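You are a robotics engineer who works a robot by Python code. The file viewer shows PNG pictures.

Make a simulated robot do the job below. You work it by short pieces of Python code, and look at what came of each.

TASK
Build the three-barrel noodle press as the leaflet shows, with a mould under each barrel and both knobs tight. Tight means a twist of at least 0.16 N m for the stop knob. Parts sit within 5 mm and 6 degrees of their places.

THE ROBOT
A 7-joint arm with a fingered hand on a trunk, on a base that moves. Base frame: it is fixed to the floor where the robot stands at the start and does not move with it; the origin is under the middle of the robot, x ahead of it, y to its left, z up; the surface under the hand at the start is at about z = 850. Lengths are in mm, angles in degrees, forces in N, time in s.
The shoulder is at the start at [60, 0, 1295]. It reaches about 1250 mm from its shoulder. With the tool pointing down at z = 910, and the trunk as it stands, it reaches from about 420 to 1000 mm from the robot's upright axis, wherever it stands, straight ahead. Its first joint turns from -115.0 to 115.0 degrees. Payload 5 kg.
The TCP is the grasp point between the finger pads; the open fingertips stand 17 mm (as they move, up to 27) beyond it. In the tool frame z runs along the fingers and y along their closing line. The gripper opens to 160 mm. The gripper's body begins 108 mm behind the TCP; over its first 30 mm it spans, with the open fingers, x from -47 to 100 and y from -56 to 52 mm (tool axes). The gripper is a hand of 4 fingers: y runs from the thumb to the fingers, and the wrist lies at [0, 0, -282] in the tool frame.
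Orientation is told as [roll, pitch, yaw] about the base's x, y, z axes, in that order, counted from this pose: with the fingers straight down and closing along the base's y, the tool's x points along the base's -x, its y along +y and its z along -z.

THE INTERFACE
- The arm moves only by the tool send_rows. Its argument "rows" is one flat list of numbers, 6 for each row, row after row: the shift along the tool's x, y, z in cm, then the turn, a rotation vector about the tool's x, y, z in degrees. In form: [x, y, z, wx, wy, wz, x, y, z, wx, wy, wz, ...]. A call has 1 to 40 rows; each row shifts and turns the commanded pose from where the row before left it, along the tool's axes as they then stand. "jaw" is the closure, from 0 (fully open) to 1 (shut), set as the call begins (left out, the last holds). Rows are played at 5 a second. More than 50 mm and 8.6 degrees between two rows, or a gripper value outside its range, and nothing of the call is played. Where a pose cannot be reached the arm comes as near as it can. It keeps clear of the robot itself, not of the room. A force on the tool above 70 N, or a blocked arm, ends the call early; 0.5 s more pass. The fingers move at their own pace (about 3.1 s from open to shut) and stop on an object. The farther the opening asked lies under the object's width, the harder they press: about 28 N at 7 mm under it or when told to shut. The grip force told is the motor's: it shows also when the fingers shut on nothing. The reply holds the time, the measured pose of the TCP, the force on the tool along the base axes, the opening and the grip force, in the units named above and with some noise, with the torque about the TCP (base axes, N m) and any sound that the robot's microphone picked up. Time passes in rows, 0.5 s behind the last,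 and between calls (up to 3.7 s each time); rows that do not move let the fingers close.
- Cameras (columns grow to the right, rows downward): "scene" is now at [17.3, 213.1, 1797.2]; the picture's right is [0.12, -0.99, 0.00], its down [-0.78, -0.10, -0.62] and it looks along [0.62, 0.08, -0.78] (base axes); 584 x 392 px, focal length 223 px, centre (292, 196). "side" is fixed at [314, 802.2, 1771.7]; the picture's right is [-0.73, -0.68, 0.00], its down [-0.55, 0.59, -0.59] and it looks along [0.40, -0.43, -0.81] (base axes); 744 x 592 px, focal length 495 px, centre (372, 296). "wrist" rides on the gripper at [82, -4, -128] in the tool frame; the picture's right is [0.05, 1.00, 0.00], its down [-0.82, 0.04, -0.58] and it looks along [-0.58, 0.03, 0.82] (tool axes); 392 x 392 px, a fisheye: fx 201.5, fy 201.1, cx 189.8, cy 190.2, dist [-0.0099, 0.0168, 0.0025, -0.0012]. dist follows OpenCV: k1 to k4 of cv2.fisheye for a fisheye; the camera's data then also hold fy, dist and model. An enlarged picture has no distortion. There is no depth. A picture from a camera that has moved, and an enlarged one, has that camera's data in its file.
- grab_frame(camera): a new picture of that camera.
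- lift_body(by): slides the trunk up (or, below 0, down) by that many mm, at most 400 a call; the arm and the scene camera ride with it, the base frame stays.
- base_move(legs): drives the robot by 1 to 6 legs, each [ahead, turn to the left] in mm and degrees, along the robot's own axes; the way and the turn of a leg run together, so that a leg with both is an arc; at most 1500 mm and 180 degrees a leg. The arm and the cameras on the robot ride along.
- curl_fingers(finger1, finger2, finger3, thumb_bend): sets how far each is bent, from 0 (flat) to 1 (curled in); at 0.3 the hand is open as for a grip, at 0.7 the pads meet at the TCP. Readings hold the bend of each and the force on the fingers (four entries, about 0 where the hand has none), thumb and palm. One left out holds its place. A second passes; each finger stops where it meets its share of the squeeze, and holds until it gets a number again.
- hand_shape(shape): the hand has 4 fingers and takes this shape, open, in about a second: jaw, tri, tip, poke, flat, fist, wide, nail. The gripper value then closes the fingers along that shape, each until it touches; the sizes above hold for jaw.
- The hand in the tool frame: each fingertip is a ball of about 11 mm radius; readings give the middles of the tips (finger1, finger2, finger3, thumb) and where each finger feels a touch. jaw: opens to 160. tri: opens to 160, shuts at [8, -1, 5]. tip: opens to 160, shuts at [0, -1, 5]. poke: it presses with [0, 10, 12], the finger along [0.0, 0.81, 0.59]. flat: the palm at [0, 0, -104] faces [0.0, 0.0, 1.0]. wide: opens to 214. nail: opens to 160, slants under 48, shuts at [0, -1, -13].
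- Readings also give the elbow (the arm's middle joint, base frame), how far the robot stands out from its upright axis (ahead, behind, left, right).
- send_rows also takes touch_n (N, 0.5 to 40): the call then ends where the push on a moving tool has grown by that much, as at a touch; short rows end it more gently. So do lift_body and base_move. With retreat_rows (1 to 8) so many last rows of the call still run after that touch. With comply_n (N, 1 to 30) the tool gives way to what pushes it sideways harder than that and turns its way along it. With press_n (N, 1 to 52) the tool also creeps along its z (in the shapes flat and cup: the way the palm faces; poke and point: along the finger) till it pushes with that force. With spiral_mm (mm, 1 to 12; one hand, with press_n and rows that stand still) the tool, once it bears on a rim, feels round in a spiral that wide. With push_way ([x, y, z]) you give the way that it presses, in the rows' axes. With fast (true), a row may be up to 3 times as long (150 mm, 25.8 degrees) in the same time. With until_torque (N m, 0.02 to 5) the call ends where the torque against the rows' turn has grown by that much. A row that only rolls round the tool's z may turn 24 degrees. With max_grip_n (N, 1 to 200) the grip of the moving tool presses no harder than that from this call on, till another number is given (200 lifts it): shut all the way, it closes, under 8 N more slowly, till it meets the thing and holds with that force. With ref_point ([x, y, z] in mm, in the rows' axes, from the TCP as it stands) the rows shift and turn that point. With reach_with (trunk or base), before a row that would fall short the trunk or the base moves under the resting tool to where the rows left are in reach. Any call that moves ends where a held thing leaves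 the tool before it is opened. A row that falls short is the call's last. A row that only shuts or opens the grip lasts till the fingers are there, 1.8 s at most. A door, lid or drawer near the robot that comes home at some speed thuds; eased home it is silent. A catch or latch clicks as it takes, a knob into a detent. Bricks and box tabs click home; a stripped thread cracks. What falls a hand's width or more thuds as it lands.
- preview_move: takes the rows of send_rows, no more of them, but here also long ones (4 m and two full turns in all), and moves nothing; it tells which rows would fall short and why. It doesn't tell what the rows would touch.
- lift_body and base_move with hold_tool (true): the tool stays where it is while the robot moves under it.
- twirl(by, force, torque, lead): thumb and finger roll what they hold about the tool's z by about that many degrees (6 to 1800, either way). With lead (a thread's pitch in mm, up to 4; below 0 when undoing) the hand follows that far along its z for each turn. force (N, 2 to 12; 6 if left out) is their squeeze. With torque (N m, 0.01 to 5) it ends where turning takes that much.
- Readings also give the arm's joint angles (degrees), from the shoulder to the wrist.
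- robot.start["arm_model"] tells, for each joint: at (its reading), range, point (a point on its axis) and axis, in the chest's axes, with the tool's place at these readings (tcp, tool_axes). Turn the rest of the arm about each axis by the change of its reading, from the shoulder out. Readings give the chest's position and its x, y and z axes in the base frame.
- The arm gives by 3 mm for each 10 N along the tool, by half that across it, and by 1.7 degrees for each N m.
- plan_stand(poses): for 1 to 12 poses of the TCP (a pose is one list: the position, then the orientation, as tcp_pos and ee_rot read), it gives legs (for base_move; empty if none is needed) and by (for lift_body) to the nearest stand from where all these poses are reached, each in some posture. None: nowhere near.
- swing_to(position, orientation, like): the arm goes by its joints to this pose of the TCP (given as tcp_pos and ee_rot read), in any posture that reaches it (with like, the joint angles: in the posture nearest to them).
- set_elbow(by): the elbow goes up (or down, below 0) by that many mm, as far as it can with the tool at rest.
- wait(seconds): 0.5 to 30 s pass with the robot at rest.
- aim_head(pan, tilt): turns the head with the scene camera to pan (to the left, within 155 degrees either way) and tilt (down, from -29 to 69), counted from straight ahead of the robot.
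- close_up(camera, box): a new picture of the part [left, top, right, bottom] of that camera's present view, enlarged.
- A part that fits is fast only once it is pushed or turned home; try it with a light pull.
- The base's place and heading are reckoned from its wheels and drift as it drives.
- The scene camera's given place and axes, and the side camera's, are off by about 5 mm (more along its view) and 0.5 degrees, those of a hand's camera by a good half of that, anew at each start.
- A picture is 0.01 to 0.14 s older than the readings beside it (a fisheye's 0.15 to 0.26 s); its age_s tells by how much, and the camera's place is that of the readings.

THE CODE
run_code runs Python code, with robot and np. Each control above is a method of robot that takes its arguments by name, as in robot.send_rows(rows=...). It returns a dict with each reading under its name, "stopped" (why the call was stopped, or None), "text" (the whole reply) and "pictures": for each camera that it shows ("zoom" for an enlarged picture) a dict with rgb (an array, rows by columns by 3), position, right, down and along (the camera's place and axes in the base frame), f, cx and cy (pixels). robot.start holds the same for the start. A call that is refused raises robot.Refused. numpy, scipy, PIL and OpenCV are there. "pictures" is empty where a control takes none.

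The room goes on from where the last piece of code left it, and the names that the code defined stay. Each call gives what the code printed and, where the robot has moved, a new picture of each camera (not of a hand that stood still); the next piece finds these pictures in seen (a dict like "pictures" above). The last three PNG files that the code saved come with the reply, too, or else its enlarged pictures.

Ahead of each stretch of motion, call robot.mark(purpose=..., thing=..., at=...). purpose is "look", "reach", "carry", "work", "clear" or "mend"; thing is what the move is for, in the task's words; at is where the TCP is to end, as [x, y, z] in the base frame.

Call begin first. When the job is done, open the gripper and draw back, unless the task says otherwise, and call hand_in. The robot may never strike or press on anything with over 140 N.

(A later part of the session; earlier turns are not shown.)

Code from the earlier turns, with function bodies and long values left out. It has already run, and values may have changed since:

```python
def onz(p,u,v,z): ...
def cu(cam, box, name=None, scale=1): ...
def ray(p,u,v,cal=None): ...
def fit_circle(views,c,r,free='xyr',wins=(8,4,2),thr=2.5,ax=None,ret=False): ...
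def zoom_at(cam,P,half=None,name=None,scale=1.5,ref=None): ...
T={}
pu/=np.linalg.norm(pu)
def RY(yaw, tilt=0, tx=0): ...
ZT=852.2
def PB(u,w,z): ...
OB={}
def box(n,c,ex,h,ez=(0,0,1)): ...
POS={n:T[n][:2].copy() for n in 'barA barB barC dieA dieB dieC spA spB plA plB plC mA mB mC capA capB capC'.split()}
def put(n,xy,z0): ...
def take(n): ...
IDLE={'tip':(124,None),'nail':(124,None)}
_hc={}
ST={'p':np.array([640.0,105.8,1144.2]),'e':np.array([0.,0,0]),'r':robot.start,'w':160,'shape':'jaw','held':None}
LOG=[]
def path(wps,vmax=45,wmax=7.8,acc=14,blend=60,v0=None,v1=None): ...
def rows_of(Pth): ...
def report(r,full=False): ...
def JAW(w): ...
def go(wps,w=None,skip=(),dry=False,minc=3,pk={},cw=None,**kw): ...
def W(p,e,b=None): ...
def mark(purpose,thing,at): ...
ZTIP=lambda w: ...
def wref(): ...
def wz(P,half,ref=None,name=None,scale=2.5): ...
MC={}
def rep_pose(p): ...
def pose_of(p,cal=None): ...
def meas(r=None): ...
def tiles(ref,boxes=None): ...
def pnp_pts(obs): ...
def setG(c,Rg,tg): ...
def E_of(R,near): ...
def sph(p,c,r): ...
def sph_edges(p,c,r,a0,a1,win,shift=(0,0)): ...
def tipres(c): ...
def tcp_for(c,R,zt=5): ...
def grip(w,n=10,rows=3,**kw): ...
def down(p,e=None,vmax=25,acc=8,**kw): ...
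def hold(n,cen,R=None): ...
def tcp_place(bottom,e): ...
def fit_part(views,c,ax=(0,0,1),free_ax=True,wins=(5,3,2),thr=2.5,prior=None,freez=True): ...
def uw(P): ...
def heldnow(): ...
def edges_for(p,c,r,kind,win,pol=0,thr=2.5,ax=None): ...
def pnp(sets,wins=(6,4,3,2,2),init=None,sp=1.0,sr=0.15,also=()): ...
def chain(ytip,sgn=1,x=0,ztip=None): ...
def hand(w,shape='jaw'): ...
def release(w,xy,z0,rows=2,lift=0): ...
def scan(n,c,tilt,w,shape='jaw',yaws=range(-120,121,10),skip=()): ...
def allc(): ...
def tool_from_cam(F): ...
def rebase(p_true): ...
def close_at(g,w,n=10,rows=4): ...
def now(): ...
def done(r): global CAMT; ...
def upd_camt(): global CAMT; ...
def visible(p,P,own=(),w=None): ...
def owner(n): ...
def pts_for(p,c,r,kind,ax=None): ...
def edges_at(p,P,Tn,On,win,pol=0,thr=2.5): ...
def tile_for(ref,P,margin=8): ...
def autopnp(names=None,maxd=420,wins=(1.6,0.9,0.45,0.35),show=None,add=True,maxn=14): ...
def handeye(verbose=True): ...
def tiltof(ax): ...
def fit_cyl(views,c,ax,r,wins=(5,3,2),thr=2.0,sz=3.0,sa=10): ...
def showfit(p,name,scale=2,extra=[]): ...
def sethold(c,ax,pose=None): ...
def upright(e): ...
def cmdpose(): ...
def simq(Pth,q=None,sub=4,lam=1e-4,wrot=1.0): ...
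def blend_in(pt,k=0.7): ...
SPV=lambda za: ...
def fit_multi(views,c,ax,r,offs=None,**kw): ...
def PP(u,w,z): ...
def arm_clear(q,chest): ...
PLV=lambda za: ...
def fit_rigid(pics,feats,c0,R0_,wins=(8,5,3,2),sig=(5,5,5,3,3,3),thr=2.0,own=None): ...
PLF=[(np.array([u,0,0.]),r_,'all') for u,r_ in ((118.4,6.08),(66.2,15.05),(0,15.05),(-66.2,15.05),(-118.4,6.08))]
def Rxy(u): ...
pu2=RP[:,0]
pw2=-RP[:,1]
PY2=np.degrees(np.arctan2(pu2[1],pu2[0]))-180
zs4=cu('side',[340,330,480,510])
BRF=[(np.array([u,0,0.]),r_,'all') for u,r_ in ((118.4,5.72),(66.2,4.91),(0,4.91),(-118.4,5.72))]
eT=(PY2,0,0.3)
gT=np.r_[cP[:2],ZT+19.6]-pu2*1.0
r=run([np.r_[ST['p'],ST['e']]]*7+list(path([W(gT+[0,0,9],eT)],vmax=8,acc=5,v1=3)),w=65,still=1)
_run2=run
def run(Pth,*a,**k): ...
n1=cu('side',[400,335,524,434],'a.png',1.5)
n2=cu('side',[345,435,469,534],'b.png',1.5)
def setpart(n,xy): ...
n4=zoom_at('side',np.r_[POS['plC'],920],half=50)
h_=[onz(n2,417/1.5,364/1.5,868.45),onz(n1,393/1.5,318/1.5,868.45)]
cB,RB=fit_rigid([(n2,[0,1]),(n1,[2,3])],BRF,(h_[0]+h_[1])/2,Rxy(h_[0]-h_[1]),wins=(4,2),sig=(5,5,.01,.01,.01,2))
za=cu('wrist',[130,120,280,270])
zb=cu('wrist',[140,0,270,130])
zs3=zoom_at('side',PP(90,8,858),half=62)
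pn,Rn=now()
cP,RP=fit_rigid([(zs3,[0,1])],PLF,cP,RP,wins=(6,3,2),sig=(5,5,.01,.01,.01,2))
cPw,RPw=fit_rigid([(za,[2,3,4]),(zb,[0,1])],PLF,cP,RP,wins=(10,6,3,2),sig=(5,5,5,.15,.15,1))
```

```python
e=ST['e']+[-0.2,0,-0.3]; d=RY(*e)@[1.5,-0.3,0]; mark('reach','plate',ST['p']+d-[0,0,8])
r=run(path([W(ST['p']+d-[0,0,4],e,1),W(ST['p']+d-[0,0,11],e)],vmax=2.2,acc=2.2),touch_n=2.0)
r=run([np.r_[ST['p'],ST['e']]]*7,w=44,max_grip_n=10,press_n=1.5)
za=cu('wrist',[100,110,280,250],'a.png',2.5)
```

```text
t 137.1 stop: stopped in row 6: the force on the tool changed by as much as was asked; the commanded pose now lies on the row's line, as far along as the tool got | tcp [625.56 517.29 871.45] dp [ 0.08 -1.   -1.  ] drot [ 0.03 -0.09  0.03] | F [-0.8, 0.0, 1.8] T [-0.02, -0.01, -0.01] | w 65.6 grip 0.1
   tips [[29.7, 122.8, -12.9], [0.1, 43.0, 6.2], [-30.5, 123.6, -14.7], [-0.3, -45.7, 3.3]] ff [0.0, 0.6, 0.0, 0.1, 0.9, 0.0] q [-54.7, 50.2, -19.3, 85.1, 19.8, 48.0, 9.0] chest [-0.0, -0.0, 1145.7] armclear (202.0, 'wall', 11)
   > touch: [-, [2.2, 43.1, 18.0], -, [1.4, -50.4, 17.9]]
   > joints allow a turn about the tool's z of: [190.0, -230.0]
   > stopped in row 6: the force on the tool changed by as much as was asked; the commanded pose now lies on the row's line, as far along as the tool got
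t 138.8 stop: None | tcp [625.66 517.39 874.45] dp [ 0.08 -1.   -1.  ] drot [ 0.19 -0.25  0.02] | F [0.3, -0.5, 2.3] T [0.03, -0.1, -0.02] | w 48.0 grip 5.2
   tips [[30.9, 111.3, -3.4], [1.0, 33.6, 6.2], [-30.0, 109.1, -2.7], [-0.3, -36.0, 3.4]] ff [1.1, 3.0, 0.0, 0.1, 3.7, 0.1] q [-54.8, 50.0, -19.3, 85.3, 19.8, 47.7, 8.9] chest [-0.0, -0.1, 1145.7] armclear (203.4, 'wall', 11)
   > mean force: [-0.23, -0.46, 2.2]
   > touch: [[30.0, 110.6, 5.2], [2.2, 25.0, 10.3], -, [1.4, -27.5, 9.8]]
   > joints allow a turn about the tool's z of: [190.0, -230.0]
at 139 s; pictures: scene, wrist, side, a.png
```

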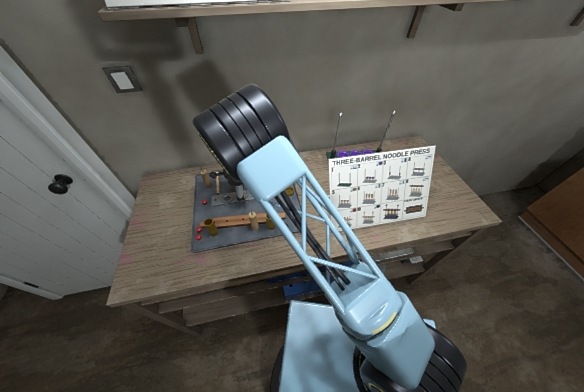

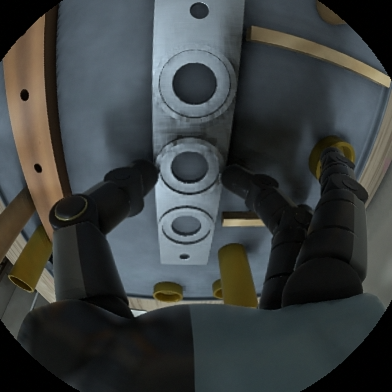

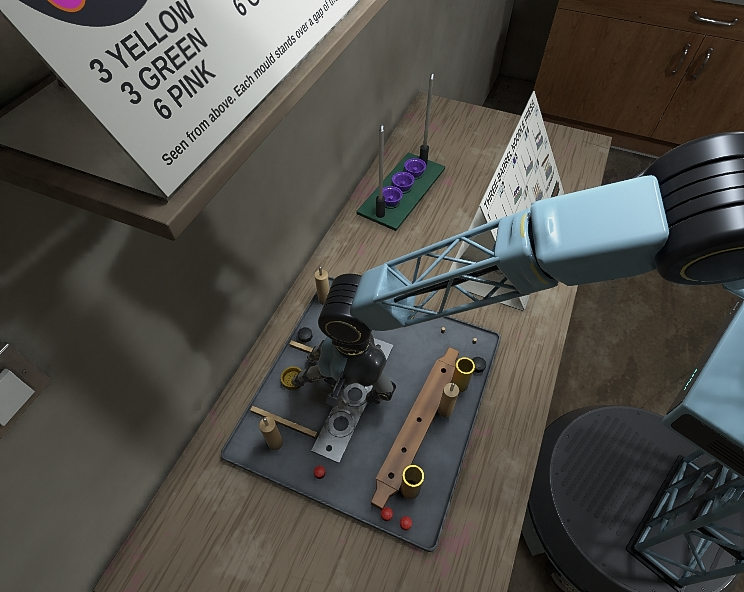

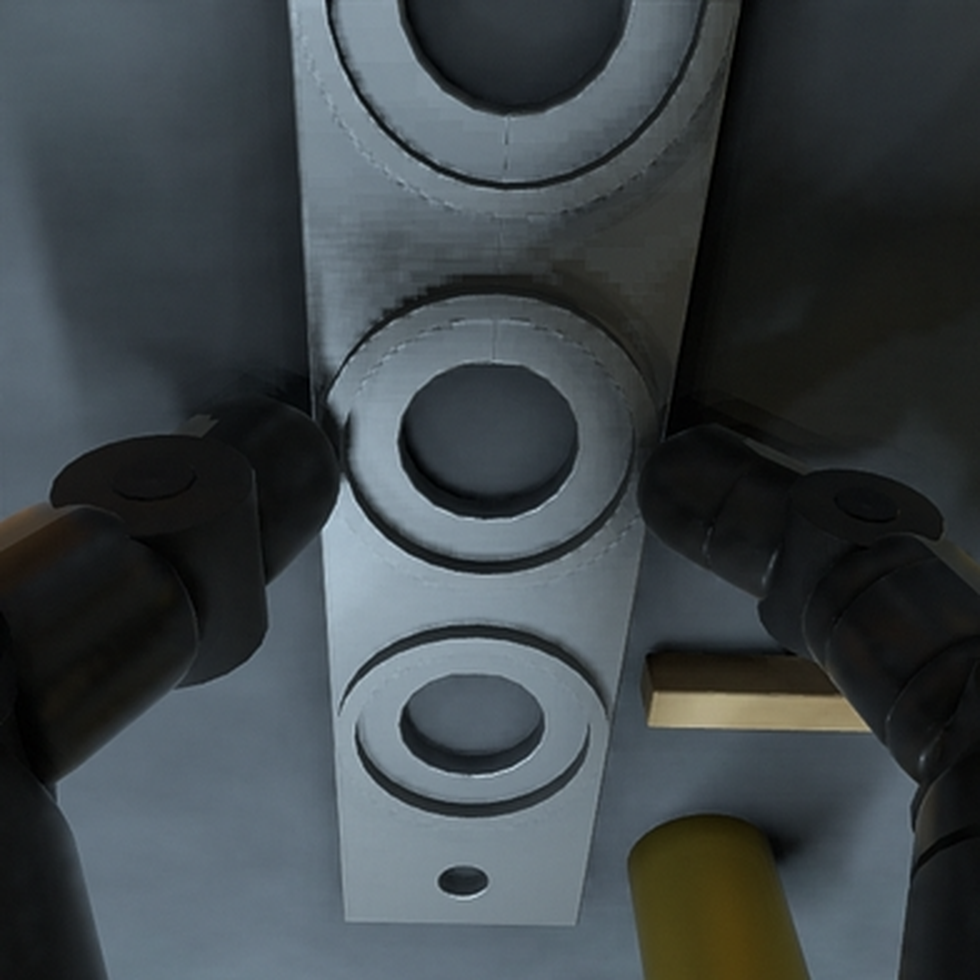

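```python
d=RY(*ST['e'])@[0,-22,0]; d[2]=0
mark('mend','plate',ST['p']+d-[0,0,3])
r=run(path([W(ST['p']+d+[0,0,0.8],ST['e'])],vmax=7,acc=4,v1=3))
r=run([np.r_[ST['p'],ST['e']]]*2+list(path([W(ST['p']-[0,0,7],ST['e'])],vmax=1.6,acc=1.6)),w=62,touch_n=2.0)
za=cu('wrist',[130,120,280,270]); zb=cu('wrist',[140,0,270,130]); pn,Rn=now()
cPw,RPw=fit_rigid([(za,[2,3,4]),(zb,[0,1])],PLF,pn+Rn@[1,0,13.8],RP,wins=(12,6,3,2),sig=(5,5,5,.15,.15,2)); print('in tool',(cPw-pn)@Rn, E_of(Rn,ST['e']))
```

```text
t 140.3 stop: None | tcp [605.74 510.35 875.19] dp [ 0.92 -0.73 -1.06] drot [ 0.09 -0.28  0.03] | F [2.8, 0.8, 3.9] T [0.03, -0.11, -0.01] | w 45.5 grip 5.3
   tips [[29.7, 110.1, -3.9], [0.8, 33.5, 5.7], [-29.9, 110.0, -4.1], [0.2, -33.9, 4.5]] ff [0.1, 5.6, 0.0, 0.1, 2.5, 0.0] q [-55.8, 48.0, -19.2, 89.2, 19.6, 45.8, 9.2] chest [-0.0, -0.1, 1145.8] armclear (225.2, 'wall', 11)
   > touch: [-, [1.2, 27.6, 12.1], -, [1.5, -25.4, 11.1]]
   > joints allow a turn about the tool's z of: [190.0, -230.0]
t 143.8 stop: stopped in row 5: the force on the tool changed by as much as was asked; the commanded pose now lies on the row's line, as far along as the tool got | tcp [605.44 510.55 872.79] dp [ 0.92 -0.73 -1.  ] drot [ 0.03 -0.09  0.03] | F [-0.2, -0.2, 1.1] T [-0.01, 0.05, 0.03] | w 61.6 grip 0.1
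   tips [[29.9, 122.2, -13.7], [0.1, 43.2, 5.6], [-30.5, 125.3, -15.2], [0.0, -42.5, 4.5]] ff [0.0, 0.1, 0.1, 0.1, 1.2, 0.1] q [-55.8, 48.3, -19.0, 89.1, 19.6, 45.7, 9.3] chest [0.1, -0.0, 1145.8] armclear (225.2, 'wall', 11)
   > touch: [-, -, -, [1.9, -49.6, 18.3]]
   > joints allow a turn about the tool's z of: [190.0, -230.0]
   > stopped in row 5: the force on the tool changed by as much as was asked; the commanded pose now lies on the row's line, as far along as the tool got
rigid [604.73 513.96 857.93] adj [-0.1   2.13 -0.7   0.06  0.09  0.26] yaw 109.95 pitch,roll [0.08 0.06] med 0.21 447 450 sd [0.03 0.03 0.05 0.06 0.13 0.02]
in tool [ 3.04  0.61 14.5 ] [-70.48  -0.01  -0.15]
at 144 s; pictures: scene, wrist, side, 416_zoom.png, 417_zoom.png
```

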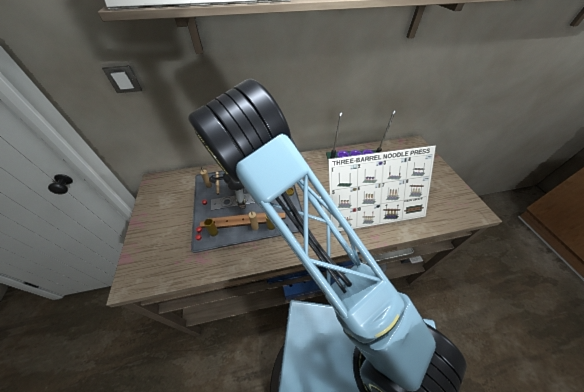

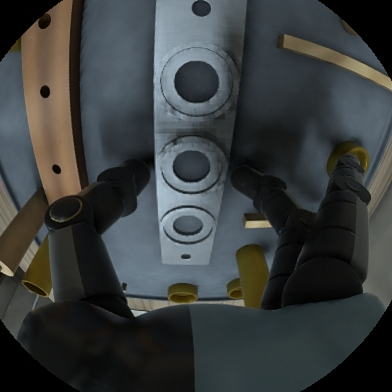

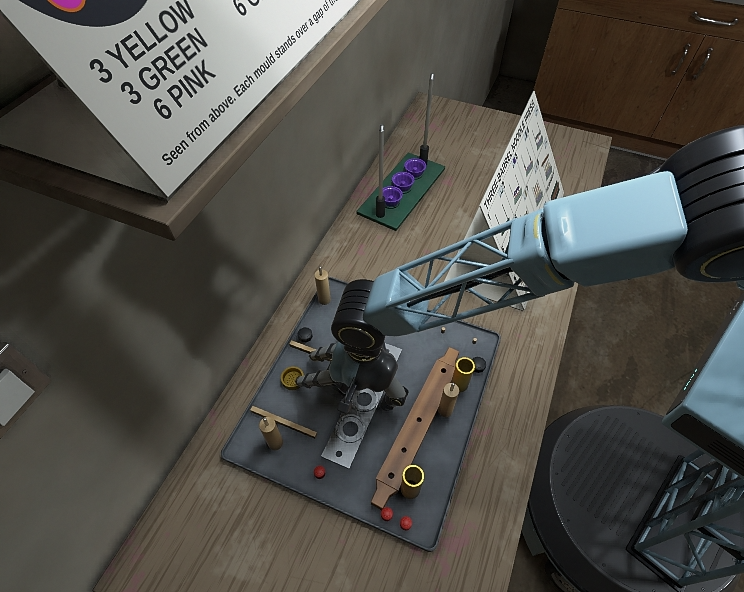

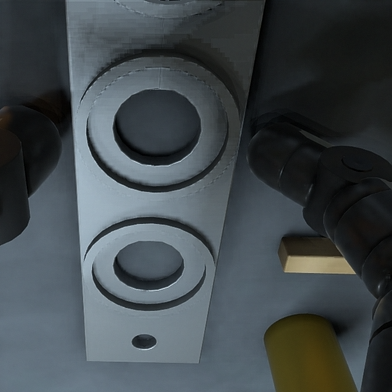

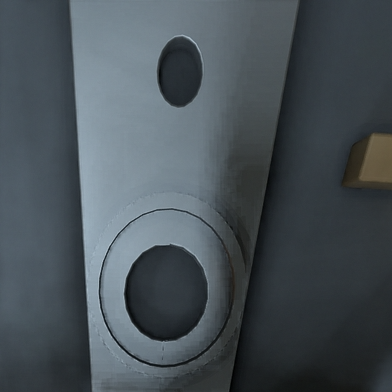

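```python
mark('reach','plate',ST['p'])
d=RY(*ST['e'])@[1.2,0,0]; d[2]=0
r=run([np.r_[ST['p']+d,ST['e']]]*7,w=44,max_grip_n=10,press_n=2.0)
def angles(r):
    tips=np.array(r['fingertips']); out=[]
    for t,c in zip(tips,r['touch']):
        if c is not None and not isinstance(c,str): d=np.array(c,float)-t; out.append(round(float(np.degrees(np.arctan2(d[2],abs(d[1]))))))
        else: out.append(None)
    return out
print(r.get('touch'),angles(r))
```

```text
t 145.6 stop: None | tcp [605.44 510.75 872.89] dp [ 0.92 -0.73 -1.  ] drot [ 0.03 -0.09  0.03] | F [0.1, -0.1, 2.4] T [0.01, 0.05, 0.03] | w 48.4 grip 5.3
   tips [[29.8, 112.9, -5.2], [0.7, 34.1, 6.5], [-30.8, 110.5, -4.7], [0.3, -37.1, 4.3]] ff [0.0, 4.0, 0.0, 0.0, 5.2, 0.1] q [-55.8, 48.3, -19.0, 89.1, 19.6, 45.7, 9.3] chest [-0.0, -0.1, 1145.8] armclear (225.3, 'wall', 11)
   > mean force: [0.23, -0.13, 1.53]
   > touch: [-, [1.8, 27.3, 10.0], -, [1.6, -31.1, 10.5]]
   > joints allow a turn about the tool's z of: [190.0, -230.0]
[None, [1.8, 27.3, 10.0], None, [1.6, -31.1, 10.5]] [None, 27, None, 46]
at 146 s; pictures: scene, wrist, side
```

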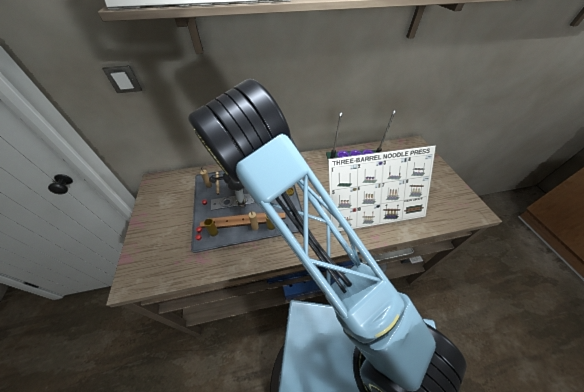

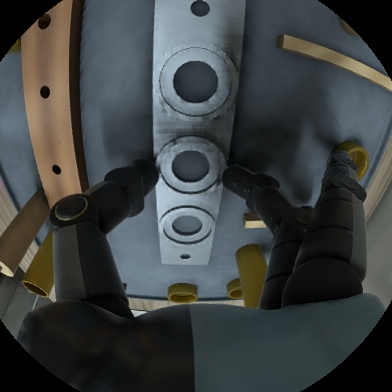

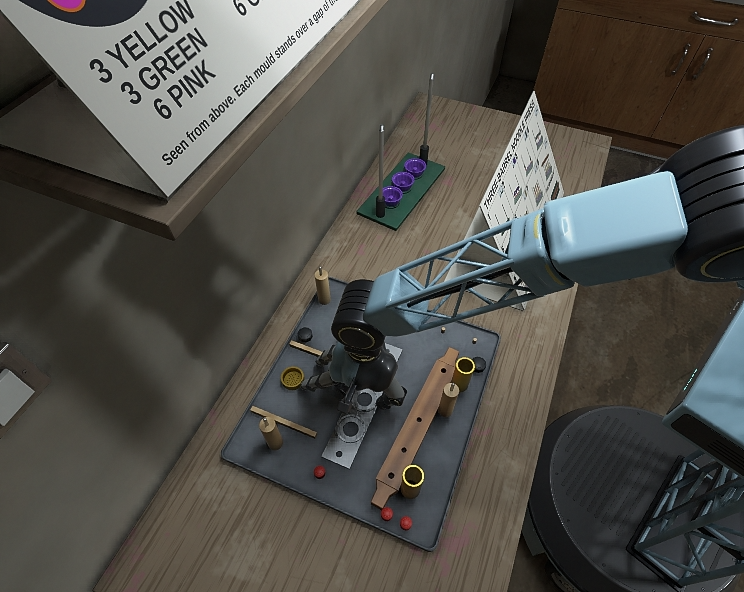

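```python
mark('carry','plate',PB(0,0,935))
def plate_in_tool(init=None):
    za=cu('wrist',[130,120,280,270]); zb=cu('wrist',[140,0,270,130]); pn,Rn=now()
    c0,R0_=(pn+Rn@ST['pl'][0],Rn@ST['pl'][1]) if init is None else init
    c,R=fit_rigid([(za,[2,3,4]),(zb,[0,1])],PLF,c0,R0_,wins=(12,6,3,2),sig=(5,5,5,5,5,3)); ST['pl']=((c-pn)@Rn,Rn.T@R); print('   in tool',ST['pl'][0]); return za,zb
pn,Rn=now(); plate_in_tool((cPw,RPw))
try:
    r=run(path([W(ST['p']+[0,0,8],ST['e'])],vmax=3,acc=2,v0=1,v1=2),still=1); print(angles(r))
    plate_in_tool()
    r=robot.wait(seconds=2); done(r); report(r); print(angles(r))
    za,zb=plate_in_tool(); showfit(za,'a.png',2)
except RuntimeError as ex: print(ex)
```

```text
rigid [604.15 513.76 857.94] adj [-0.59 -0.2   0.02 -0.23  0.68 -0.03] yaw 109.92 pitch,roll [0.1  0.78] med 0.2 448 450 sd [0.03 0.03 0.05 0.16 0.42 0.02]
   in tool [ 2.93 -0.13 14.58]
t 147.1 stop: stopped in row 5: the held thing left the tool; the commanded pose is now the measured one | tcp [604.66 512.75 879.89] dp [ 0.92 -0.73 -1.  ] drot [ 0.09 -0.28  0.03] | F [0.4, 0.0, 0.2] T [0.01, 0.0, 0.01] | w 43.4 grip 0.1
   tips [[29.9, 124.1, -14.0], [0.6, 33.4, 6.1], [-30.1, 123.5, -15.2], [0.3, -34.3, 4.1]] ff [0.1, 0.1, 0.1, 0.1, 0.0, 0.1] q [-55.9, 47.7, -19.2, 89.1, 19.4, 46.1, 9.5] chest [0.1, 0.1, 1145.8] armclear (225.1, 'wall', 11)
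   > joints allow a turn about the tool's z of: [190.0, -230.0]
   > stopped in row 5: the held thing left the tool; the commanded pose is now the measured one
t 147.1 stop: stopped in row 5: the held thing left the tool; the commanded pose is now the measured one | tcp [604.66 512.75 879.89] dp [ 0.92 -0.73 -1.  ] drot [ 0.09 -0.28  0.03] | F [0.4, 0.0, 0.2] T [0.01, 0.0, 0.01] | w 43.4 grip 0.1
   tips [[29.9, 124.1, -14.0], [0.6, 33.4, 6.1], [-30.1, 123.5, -15.2], [0.3, -34.3, 4.1]] ff [0.1, 0.1, 0.1, 0.1, 0.0, 0.1] q [-55.9, 47.7, -19.2, 89.1, 19.4, 46.1, 9.5] chest [0.1, 0.1, 1145.8] armclear (225.1, 'wall', 11)
   > joints allow a turn about the tool's z of: [190.0, -230.0]
   > stopped in row 5: the held thing left the tool; the commanded pose is now the measured one
unexpected stop: stopped in row 5: the held thing left the tool; the commanded pose is now the measured one
at 147 s; pictures: scene, wrist, side, 424_zoom.png, 425_zoom.png
```

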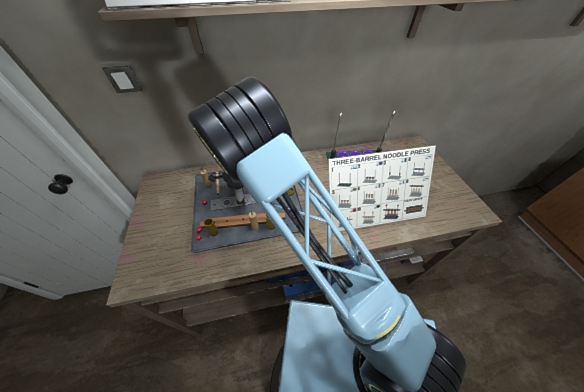

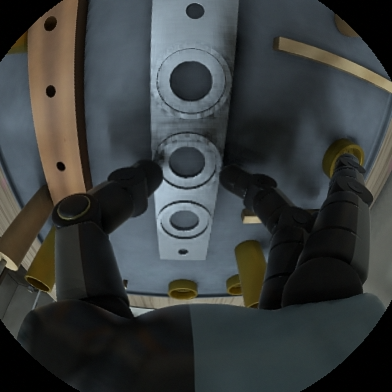

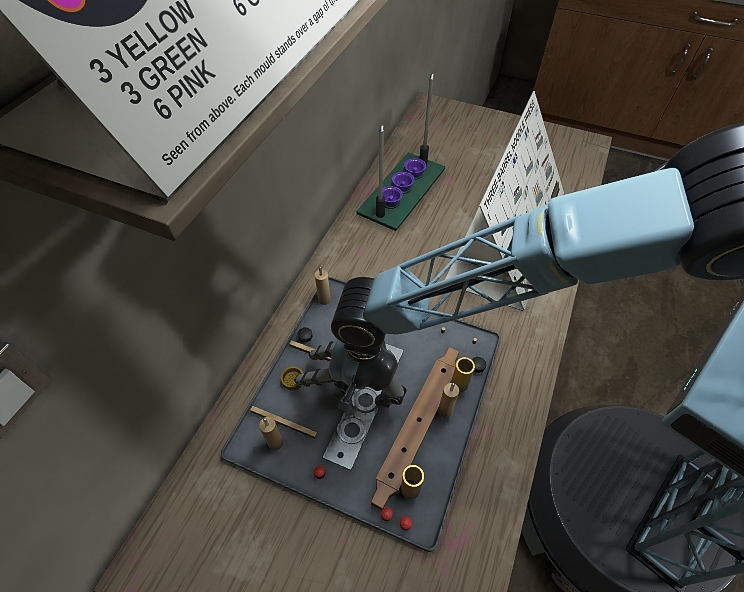

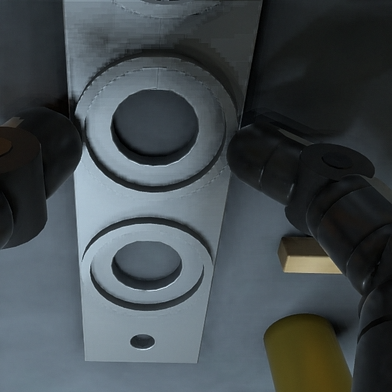

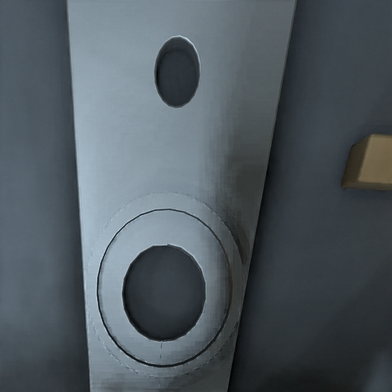

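```python
import inspect
print([k for k in ST])
print({k:(np.round(v,1) if isinstance(v,np.ndarray) else v) for k,v in ST.items() if k in ('p','e','w','shape','held')})
print(list(OB.keys()))
a=robot.grab_frame(camera='side'); b=robot.grab_frame(camera='wrist'); c=robot.grab_frame(camera='scene')
from PIL import Image
Image.fromarray(a['pictures']['side']['rgb']).resize((1488,1184)).save('side.png')
Image.fromarray(b['pictures']['wrist']['rgb']).resize((784,784)).save('wrist.png')
Image.fromarray(c['pictures']['scene']['rgb']).resize((1168,784)).save('scene.png')
print(b['text'])
```

```text
['p', 'e', 'r', 'w', 'shape', 'held', 'hn', 'hb', 'hax', 'cam', 'F', 'fitpts', 'pl']
{'p': array([603.7, 513.5, 880.9]), 'e': array([-70.6,   0. ,   0. ]), 'w': 44, 'shape': 'tip', 'held': None}
['barA', 'barB', 'barC', 'dieA', 'dieB', 'dieC', 'plA', 'plApin', 'plB', 'plBpin', 'capA', 'capB', 'capC', 'knA', 'knB', 'plate', 'beam', 'beamh', 'stick1', 'stick2', 'rim0', 'rim1', 'rim2', 'rim3', 'table', 'wall', 'shelf', 'poster', 'brh0', 'brv0', 'brh1', 'brv1', 'base', 'rodL', 'rodR', 'leaf', 'leafback', 'mB', 'mC', 'mA', 'spB', 'pegspA', 'pegspB', 'spA', 'plC', 'plCpin']
taken
at 147 s; pictures: side.png, wrist.png, scene.png
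```

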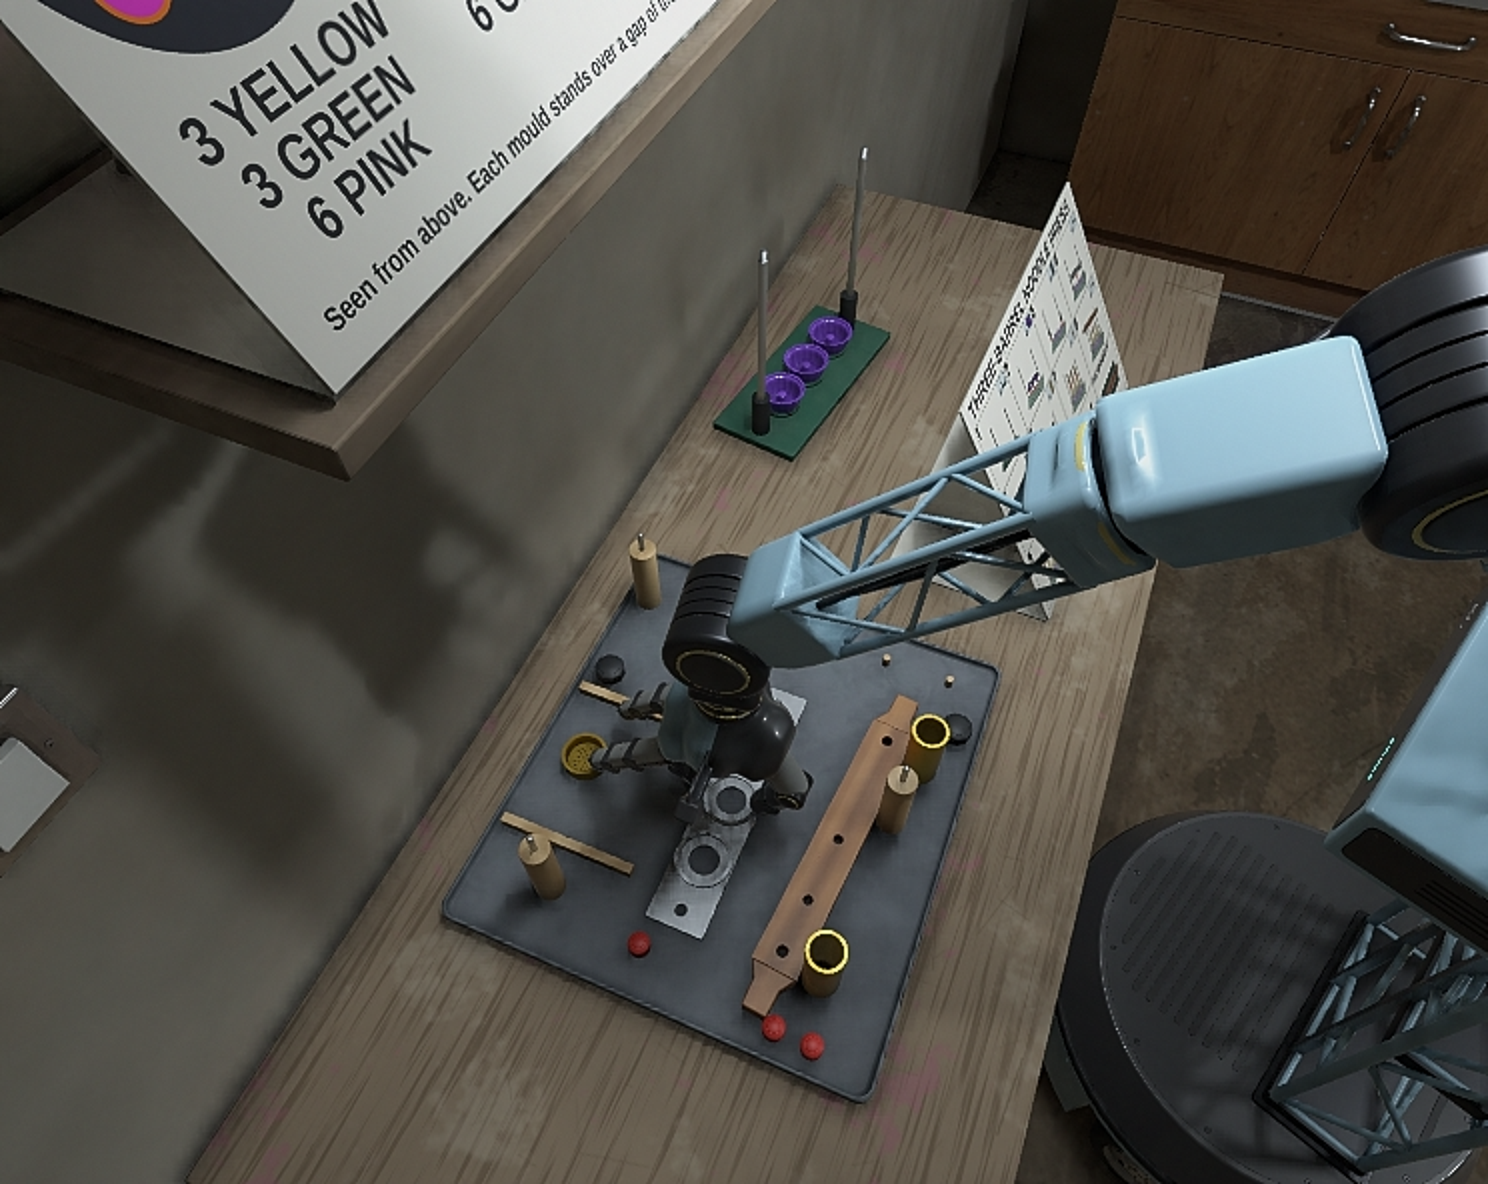

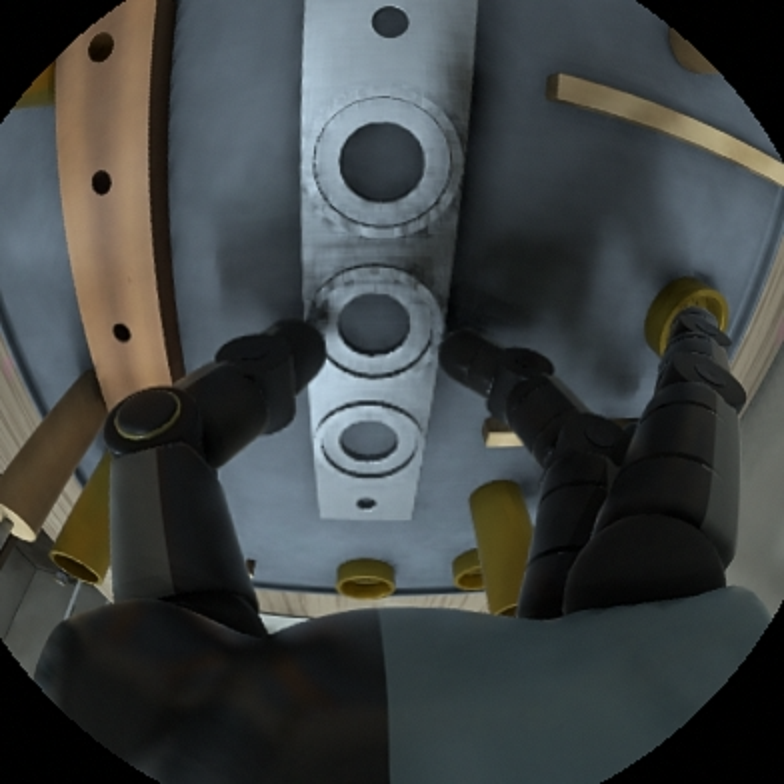

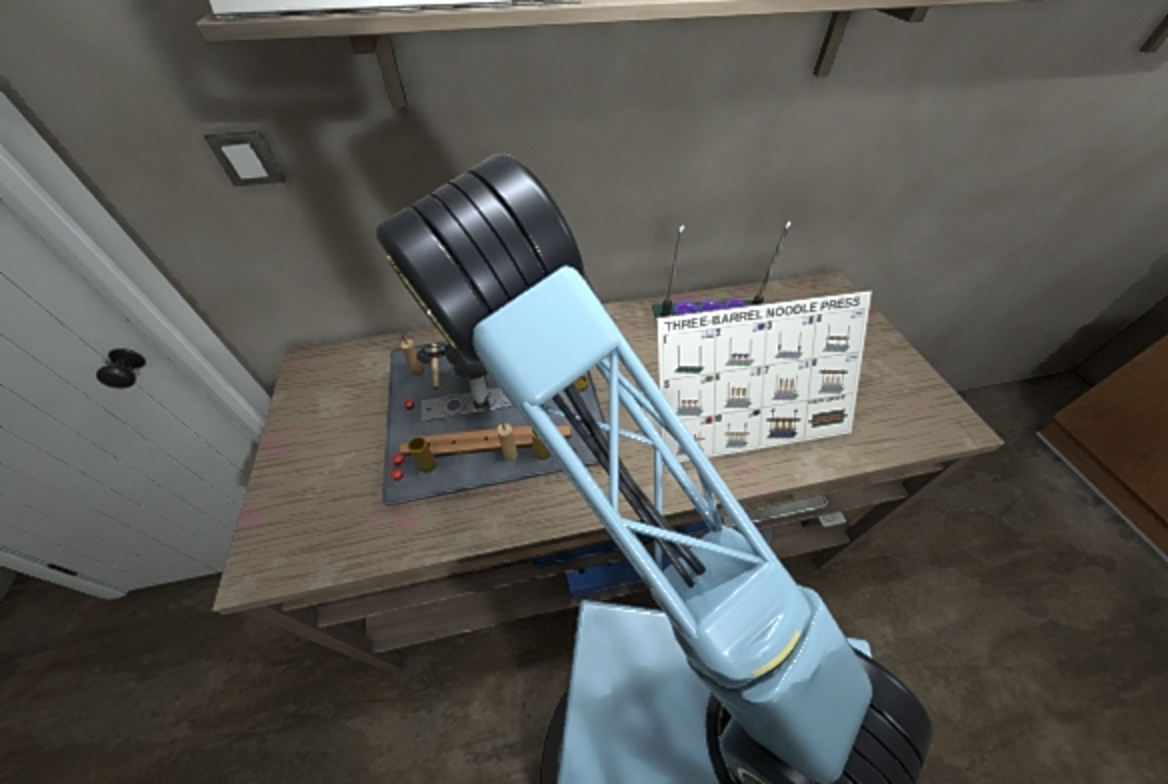

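```python
mark('reach','metal plate',[603.7,513.5,915])
r=go([W(ST['p']+np.array([0,0,34.]),ST['e'])],w=44,skip=('plate','dieC'))
print(r['tcp_pos'], r['stopped'])
if r['tcp_pos'][2]>910:
    r=robot.hand_shape(shape='nail'); done(r); print(r['text'])
    r=robot.send_rows(rows=[0]*6*2, jaw=1-66/160); done(r); print(r['text']); ST['w']=66
```

```text
rows 3 hand [(11.5, 'table', 0, [6.0, 31.0, 18.0])] arm (210.1, 'brh0', 7) q_end [-57.  46. -20.  88.  19.  49.  11.] j7 10 11 ikerr 0.0001
t 148.0 stop: None | tcp [604.24 511.82 913.99] dp [ 0.49 -1.66 -0.9 ] drot [ 0.09 -0.28  0.03] | F [-1.8, 0.3, -0.5] T [0.0, 0.0, 0.01] | w 43.3 grip 0.0
   tips [[29.9, 124.1, -14.0], [0.6, 33.4, 6.1], [-30.1, 123.5, -15.2], [0.0, -35.1, 4.1]] ff [0.0, 0.0, 0.0, 0.0, 0.1, 0.1] q [-56.3, 45.3, -19.7, 88.8, 18.3, 48.8, 10.3] chest [0.1, -0.0, 1145.7] armclear (210.4, 'brh0', 7)
   > joints allow a turn about the tool's z of: [190.0, -230.0]
[605.7, 509.8, 915.5] None
t: 148.9
tcp_pos: [605.8, 509.8, 915.3]
ee_rot: [0.4, -0.1, -70.4]
contact_force: [0.2, 0.4, 0.2]
torque: [-0.04, -0.03, -0.01]
gripper_width: 159.9
grasp_force: 0.1
shape: nail
bend: [0.01, 0.3, 0.02, 0.3]
finger forces: [0.1, 0.0, 0.0, 0.0, 0.1, 0.0]
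fingertips: [[29.9, 124.1, -14.0], [0.3, 88.9, 7.0], [-30.1, 123.5, -15.2], [0.6, -89.7, 5.4]]
joint angles: [-56.3, 45.3, -19.7, 88.7, 18.3, 48.8, 10.3]
elbow: [284.3, 313.9, 1464.5]
trunk travel left (down, up): [-500.0, 490.0]
robot x, y, heading: [0.3, -3.9, -0.2]
stands out: [751.0, 310.0, 612.0, 350.0]
chest position: [0.1, 0.1, 1145.8]
chest axes: [[1.0, 0.0, -0.0001], [0.0, 1.0, -0.0003], [0.0001, 0.0003, 1.0]]
head pan, tilt: [7.2, 51.5]
t: 151.8
tcp_pos: [605.8, 509.8, 915.3]
ee_rot: [0.4, -0.1, -70.4]
contact_force: [-0.6, -0.1, -0.2]
mean force: [0.0, -0.02, -0.1]
torque: [-0.02, 0.0, 0.0]
gripper_width: 66.1
grasp_force: 0.0
shape: nail
bend: [0.02, 0.55, 0.01, 0.5]
finger forces: [0.1, 0.1, 0.0, 0.0, 0.0, 0.1]
fingertips: [[29.9, 124.1, -14.0], [0.5, 43.0, 1.6], [-29.9, 125.2, -15.2], [0.6, -45.3, -0.6]]
joint angles: [-56.3, 45.3, -19.7, 88.7, 18.3, 48.8, 10.3]
elbow: [284.3, 313.9, 1464.5]
joints allow a turn about the tool's z of: [190.0, -230.0]
trunk travel left (down, up): [-500.0, 490.0]
robot x, y, heading: [0.3, -3.9, -0.2]
stands out: [751.0, 310.0, 612.0, 350.0]
chest position: [0.1, 0.1, 1145.8]
chest axes: [[1.0, 0.0, -0.0001], [0.0, 1.0, -0.0003], [0.0001, 0.0003, 1.0]]
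head pan, tilt: [7.2, 51.5]
at 152 s; pictures: scene, wrist, side
```

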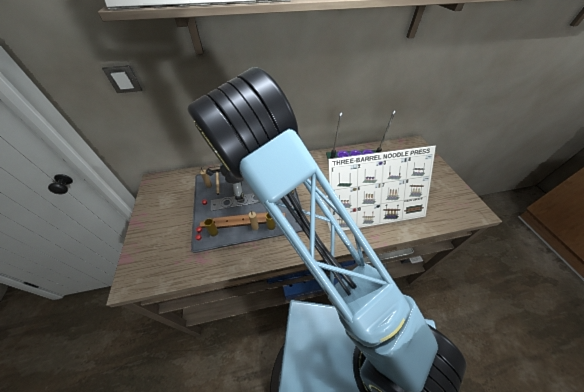

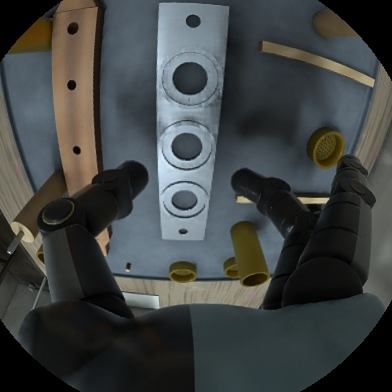

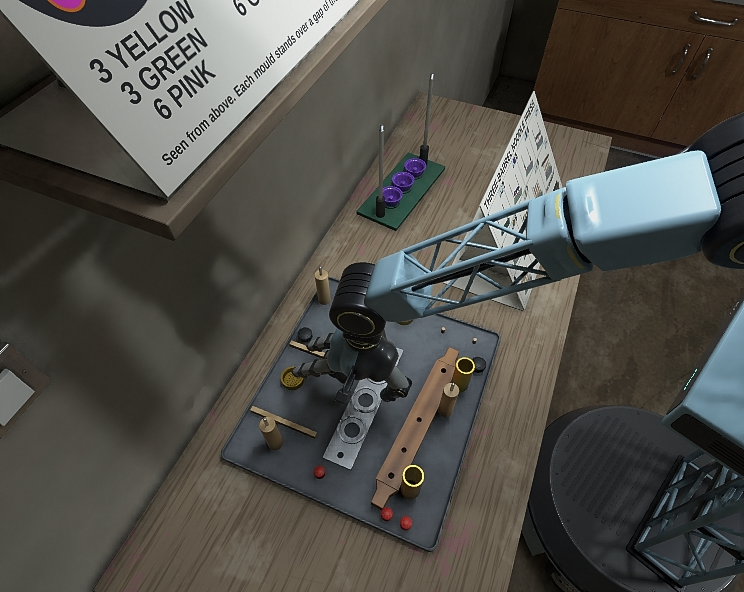

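```python
z1=cu('wrist',[90,140,170,220],'th.png',2)
z2=cu('wrist',[215,140,295,220],'fi.png',2)
z3=cu('side',[320,350,430,440],'sd.png',1.5)
```

```text
at 152 s; pictures: th.png, fi.png, sd.png
```

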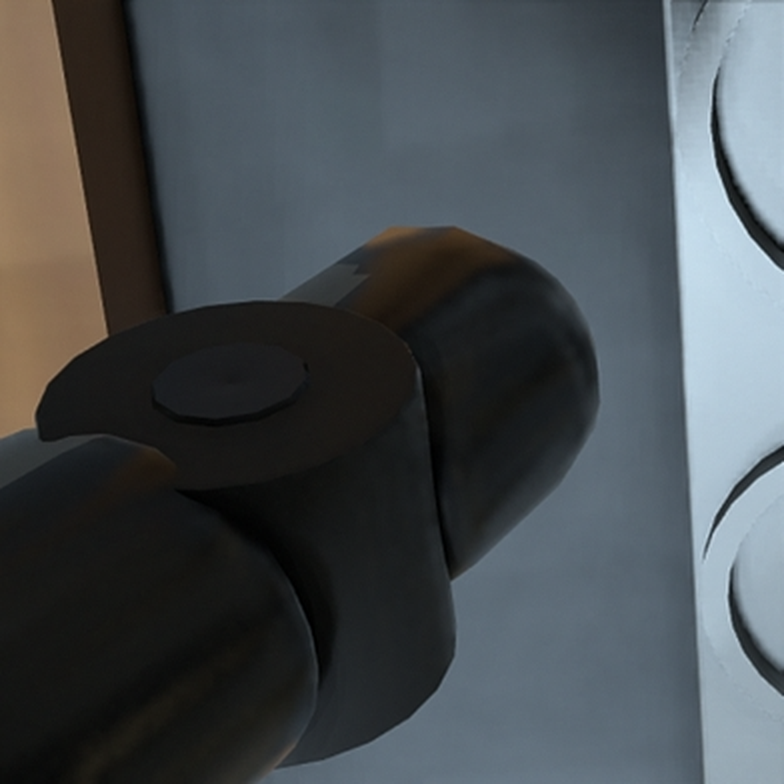

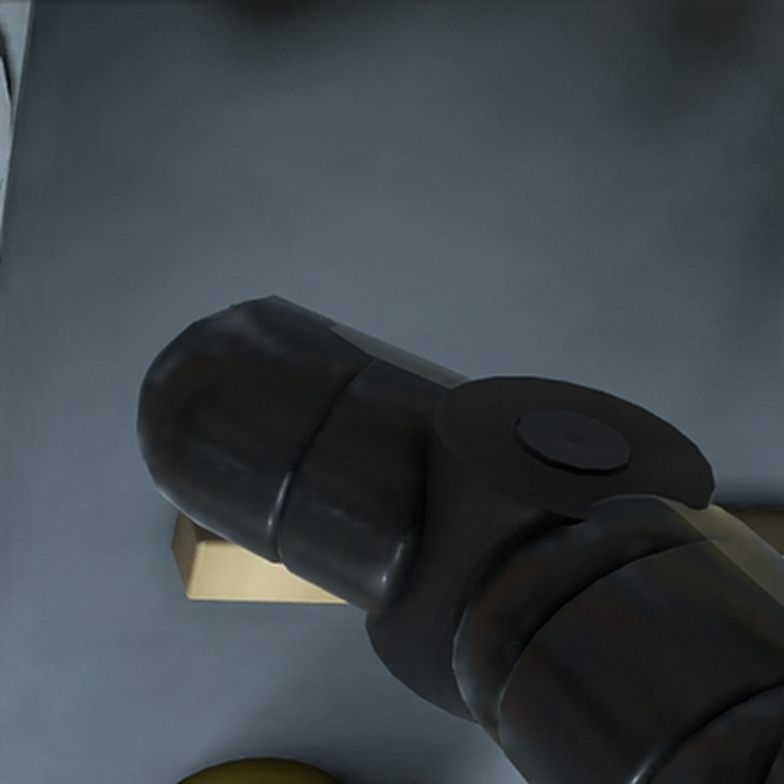

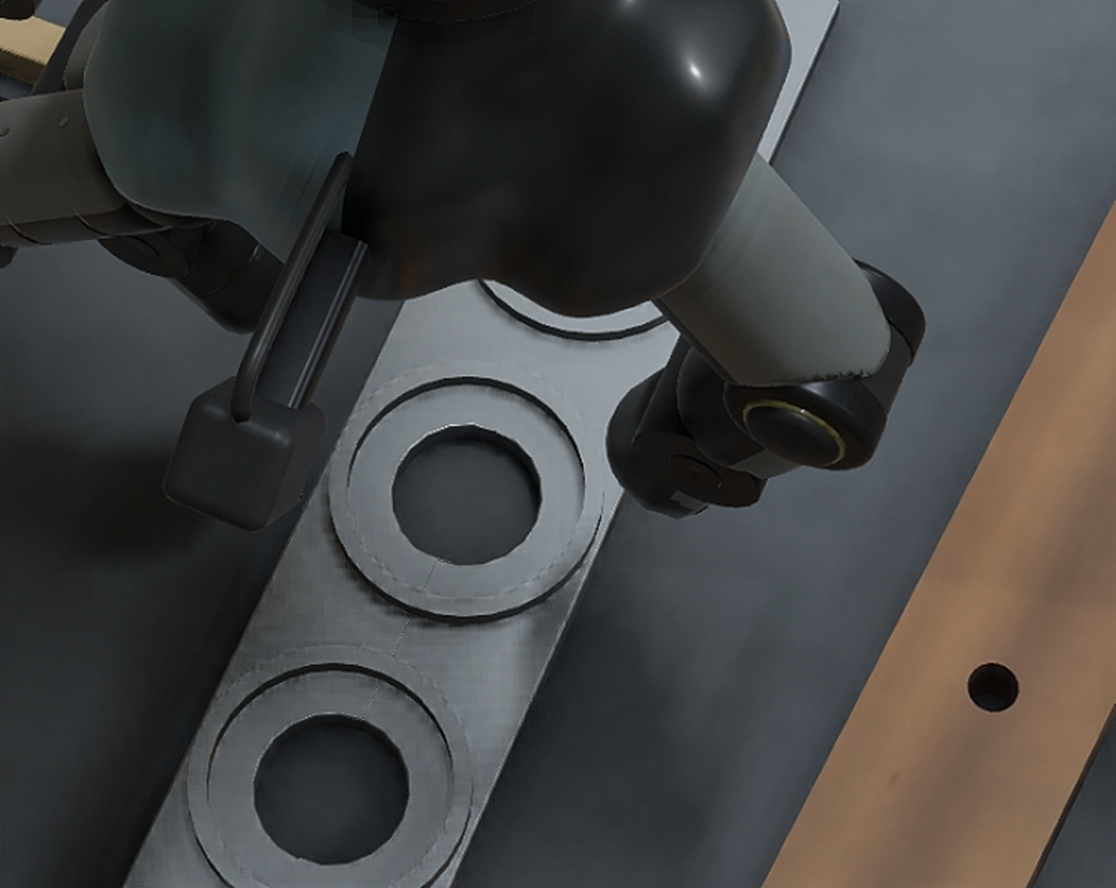

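```python
r=ST['r']
def totool(pic,u,v,x,s=1,r=None):
    r=r or ST['r']
    R=RY(*ST['e']); 
    d=ray(pic,u/s,v/s)
    return d
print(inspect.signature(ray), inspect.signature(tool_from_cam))
print(ray(z2,100,100))
print(now())
print(meas())
pl=plate_in_tool(init=(np.array([1.,1.,49.]),ST['pl'][1]))
print(np.round(ST['pl'][0],2), np.round(ST['pl'][1],3))
```

```text
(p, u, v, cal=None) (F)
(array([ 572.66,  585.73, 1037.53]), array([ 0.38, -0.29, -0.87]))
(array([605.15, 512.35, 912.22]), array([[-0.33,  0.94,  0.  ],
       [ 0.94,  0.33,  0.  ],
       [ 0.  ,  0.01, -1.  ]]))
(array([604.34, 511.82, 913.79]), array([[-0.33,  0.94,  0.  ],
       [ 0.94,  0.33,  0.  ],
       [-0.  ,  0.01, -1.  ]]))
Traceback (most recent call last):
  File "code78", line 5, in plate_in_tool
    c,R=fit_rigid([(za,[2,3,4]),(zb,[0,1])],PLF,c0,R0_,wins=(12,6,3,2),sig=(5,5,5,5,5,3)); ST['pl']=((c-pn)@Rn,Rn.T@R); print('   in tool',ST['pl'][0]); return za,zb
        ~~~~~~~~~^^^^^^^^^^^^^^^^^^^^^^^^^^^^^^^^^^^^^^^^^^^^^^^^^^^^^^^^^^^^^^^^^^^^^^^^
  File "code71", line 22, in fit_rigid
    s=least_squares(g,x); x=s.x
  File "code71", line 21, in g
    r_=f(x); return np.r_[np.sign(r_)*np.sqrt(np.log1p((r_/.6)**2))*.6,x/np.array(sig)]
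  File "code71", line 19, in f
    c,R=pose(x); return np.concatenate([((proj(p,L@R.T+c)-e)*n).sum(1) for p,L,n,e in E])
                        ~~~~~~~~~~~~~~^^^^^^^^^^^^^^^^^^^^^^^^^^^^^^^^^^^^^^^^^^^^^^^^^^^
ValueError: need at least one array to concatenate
at 152 s; pictures: 445_zoom.png, 446_zoom.png
```

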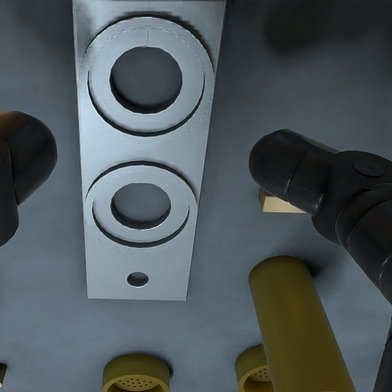

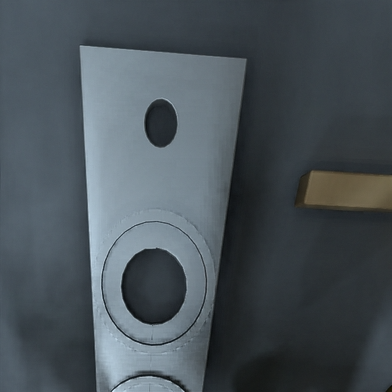

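```python
def fitplate(c0,R0,wins=(14,7,3,2),sig=(5,5,5,4,4,3),boxes=([140,110,260,290],[130,0,260,120]),show=False):
    za=cu('wrist',[130,120,260,250],'pa.png'); zb=cu('wrist',[130,0,260,130],'pb.png')
    c,R=fit_rigid([(za,[2,3,4]),(zb,[0,1])],PLF,c0,R0,wins=wins,sig=sig)
    pn,Rn=now(); ST['pl']=((c-pn)@Rn,Rn.T@R)
    print('world',np.round(c,2),'in tool',np.round(ST['pl'][0],2)); print(np.round(ST['pl'][1],3))
    if show: showfit(za,'fa.png'); showfit(zb,'fb.png')
    return c,R,za,zb
pn,Rn=now()
R0=Rn@np.array([[1,-0.01,0],[-0.01,-1,0],[0,0,-1.]])
c,R,za,zb=fitplate(np.array([603.7,515,858.2]),R0,show=True)
# slant
def tl(pic,u,v,x,s):
    O,d=ray(pic,u/s,v/s); O=(O-pn)@Rn; d=d@Rn; t=(x-O[0])/d[0]; return O+t*d
for nm,pic,pts in [('fi',z2,[(575,440,13),(575,440,16),(272,297,0),(272,297,4),(460,378,0),(460,378,4),(138,415,0)]),('th',z1,[(230,380,15),(230,380,18),(390,230,0),(285,298,0),(598,380,0)])]:
    for u,v,x in pts: print(nm,u,v,np.round(tl(pic,u,v,x,2),1))
```

```text
rigid [601.2  513.8  856.82] adj [-2.5  -1.2  -1.38 -0.31  0.85 -0.1 ] yaw 109.95 pitch,roll [0.03 0.62] med 0.15 447 450 sd [0.03 0.03 0.07 0.19 0.5  0.02]
world [601.2  513.8  856.82] in tool [ 2.66 -3.53 55.38]
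[[ 1.   -0.01  0.  ]
 [-0.01 -1.    0.02]
 [-0.   -0.02 -1.  ]]
fi 575 440 [ 13.   57.9 -19.6]
fi 575 440 [ 16.   55.  -24.3]
fi 272 297 [ 0.  48.4 25.2]
fi 272 297 [ 4.  45.7 17.7]
fi 460 378 [ 0.  63.  10.9]
fi 460 378 [ 4.  59.6  4.1]
fi 138 415 [ 0.  30.7  1.7]
th 230 380 [ 15.  -51.6 -24.1]
th 230 380 [ 18.  -49.4 -28.8]
th 390 230 [  0.  -56.2  27.8]
th 285 298 [  0.  -62.   13.5]
th 598 380 [  0.  -31.6   1.9]
at 152 s; pictures: pb.png, fa.png, fb.png
```

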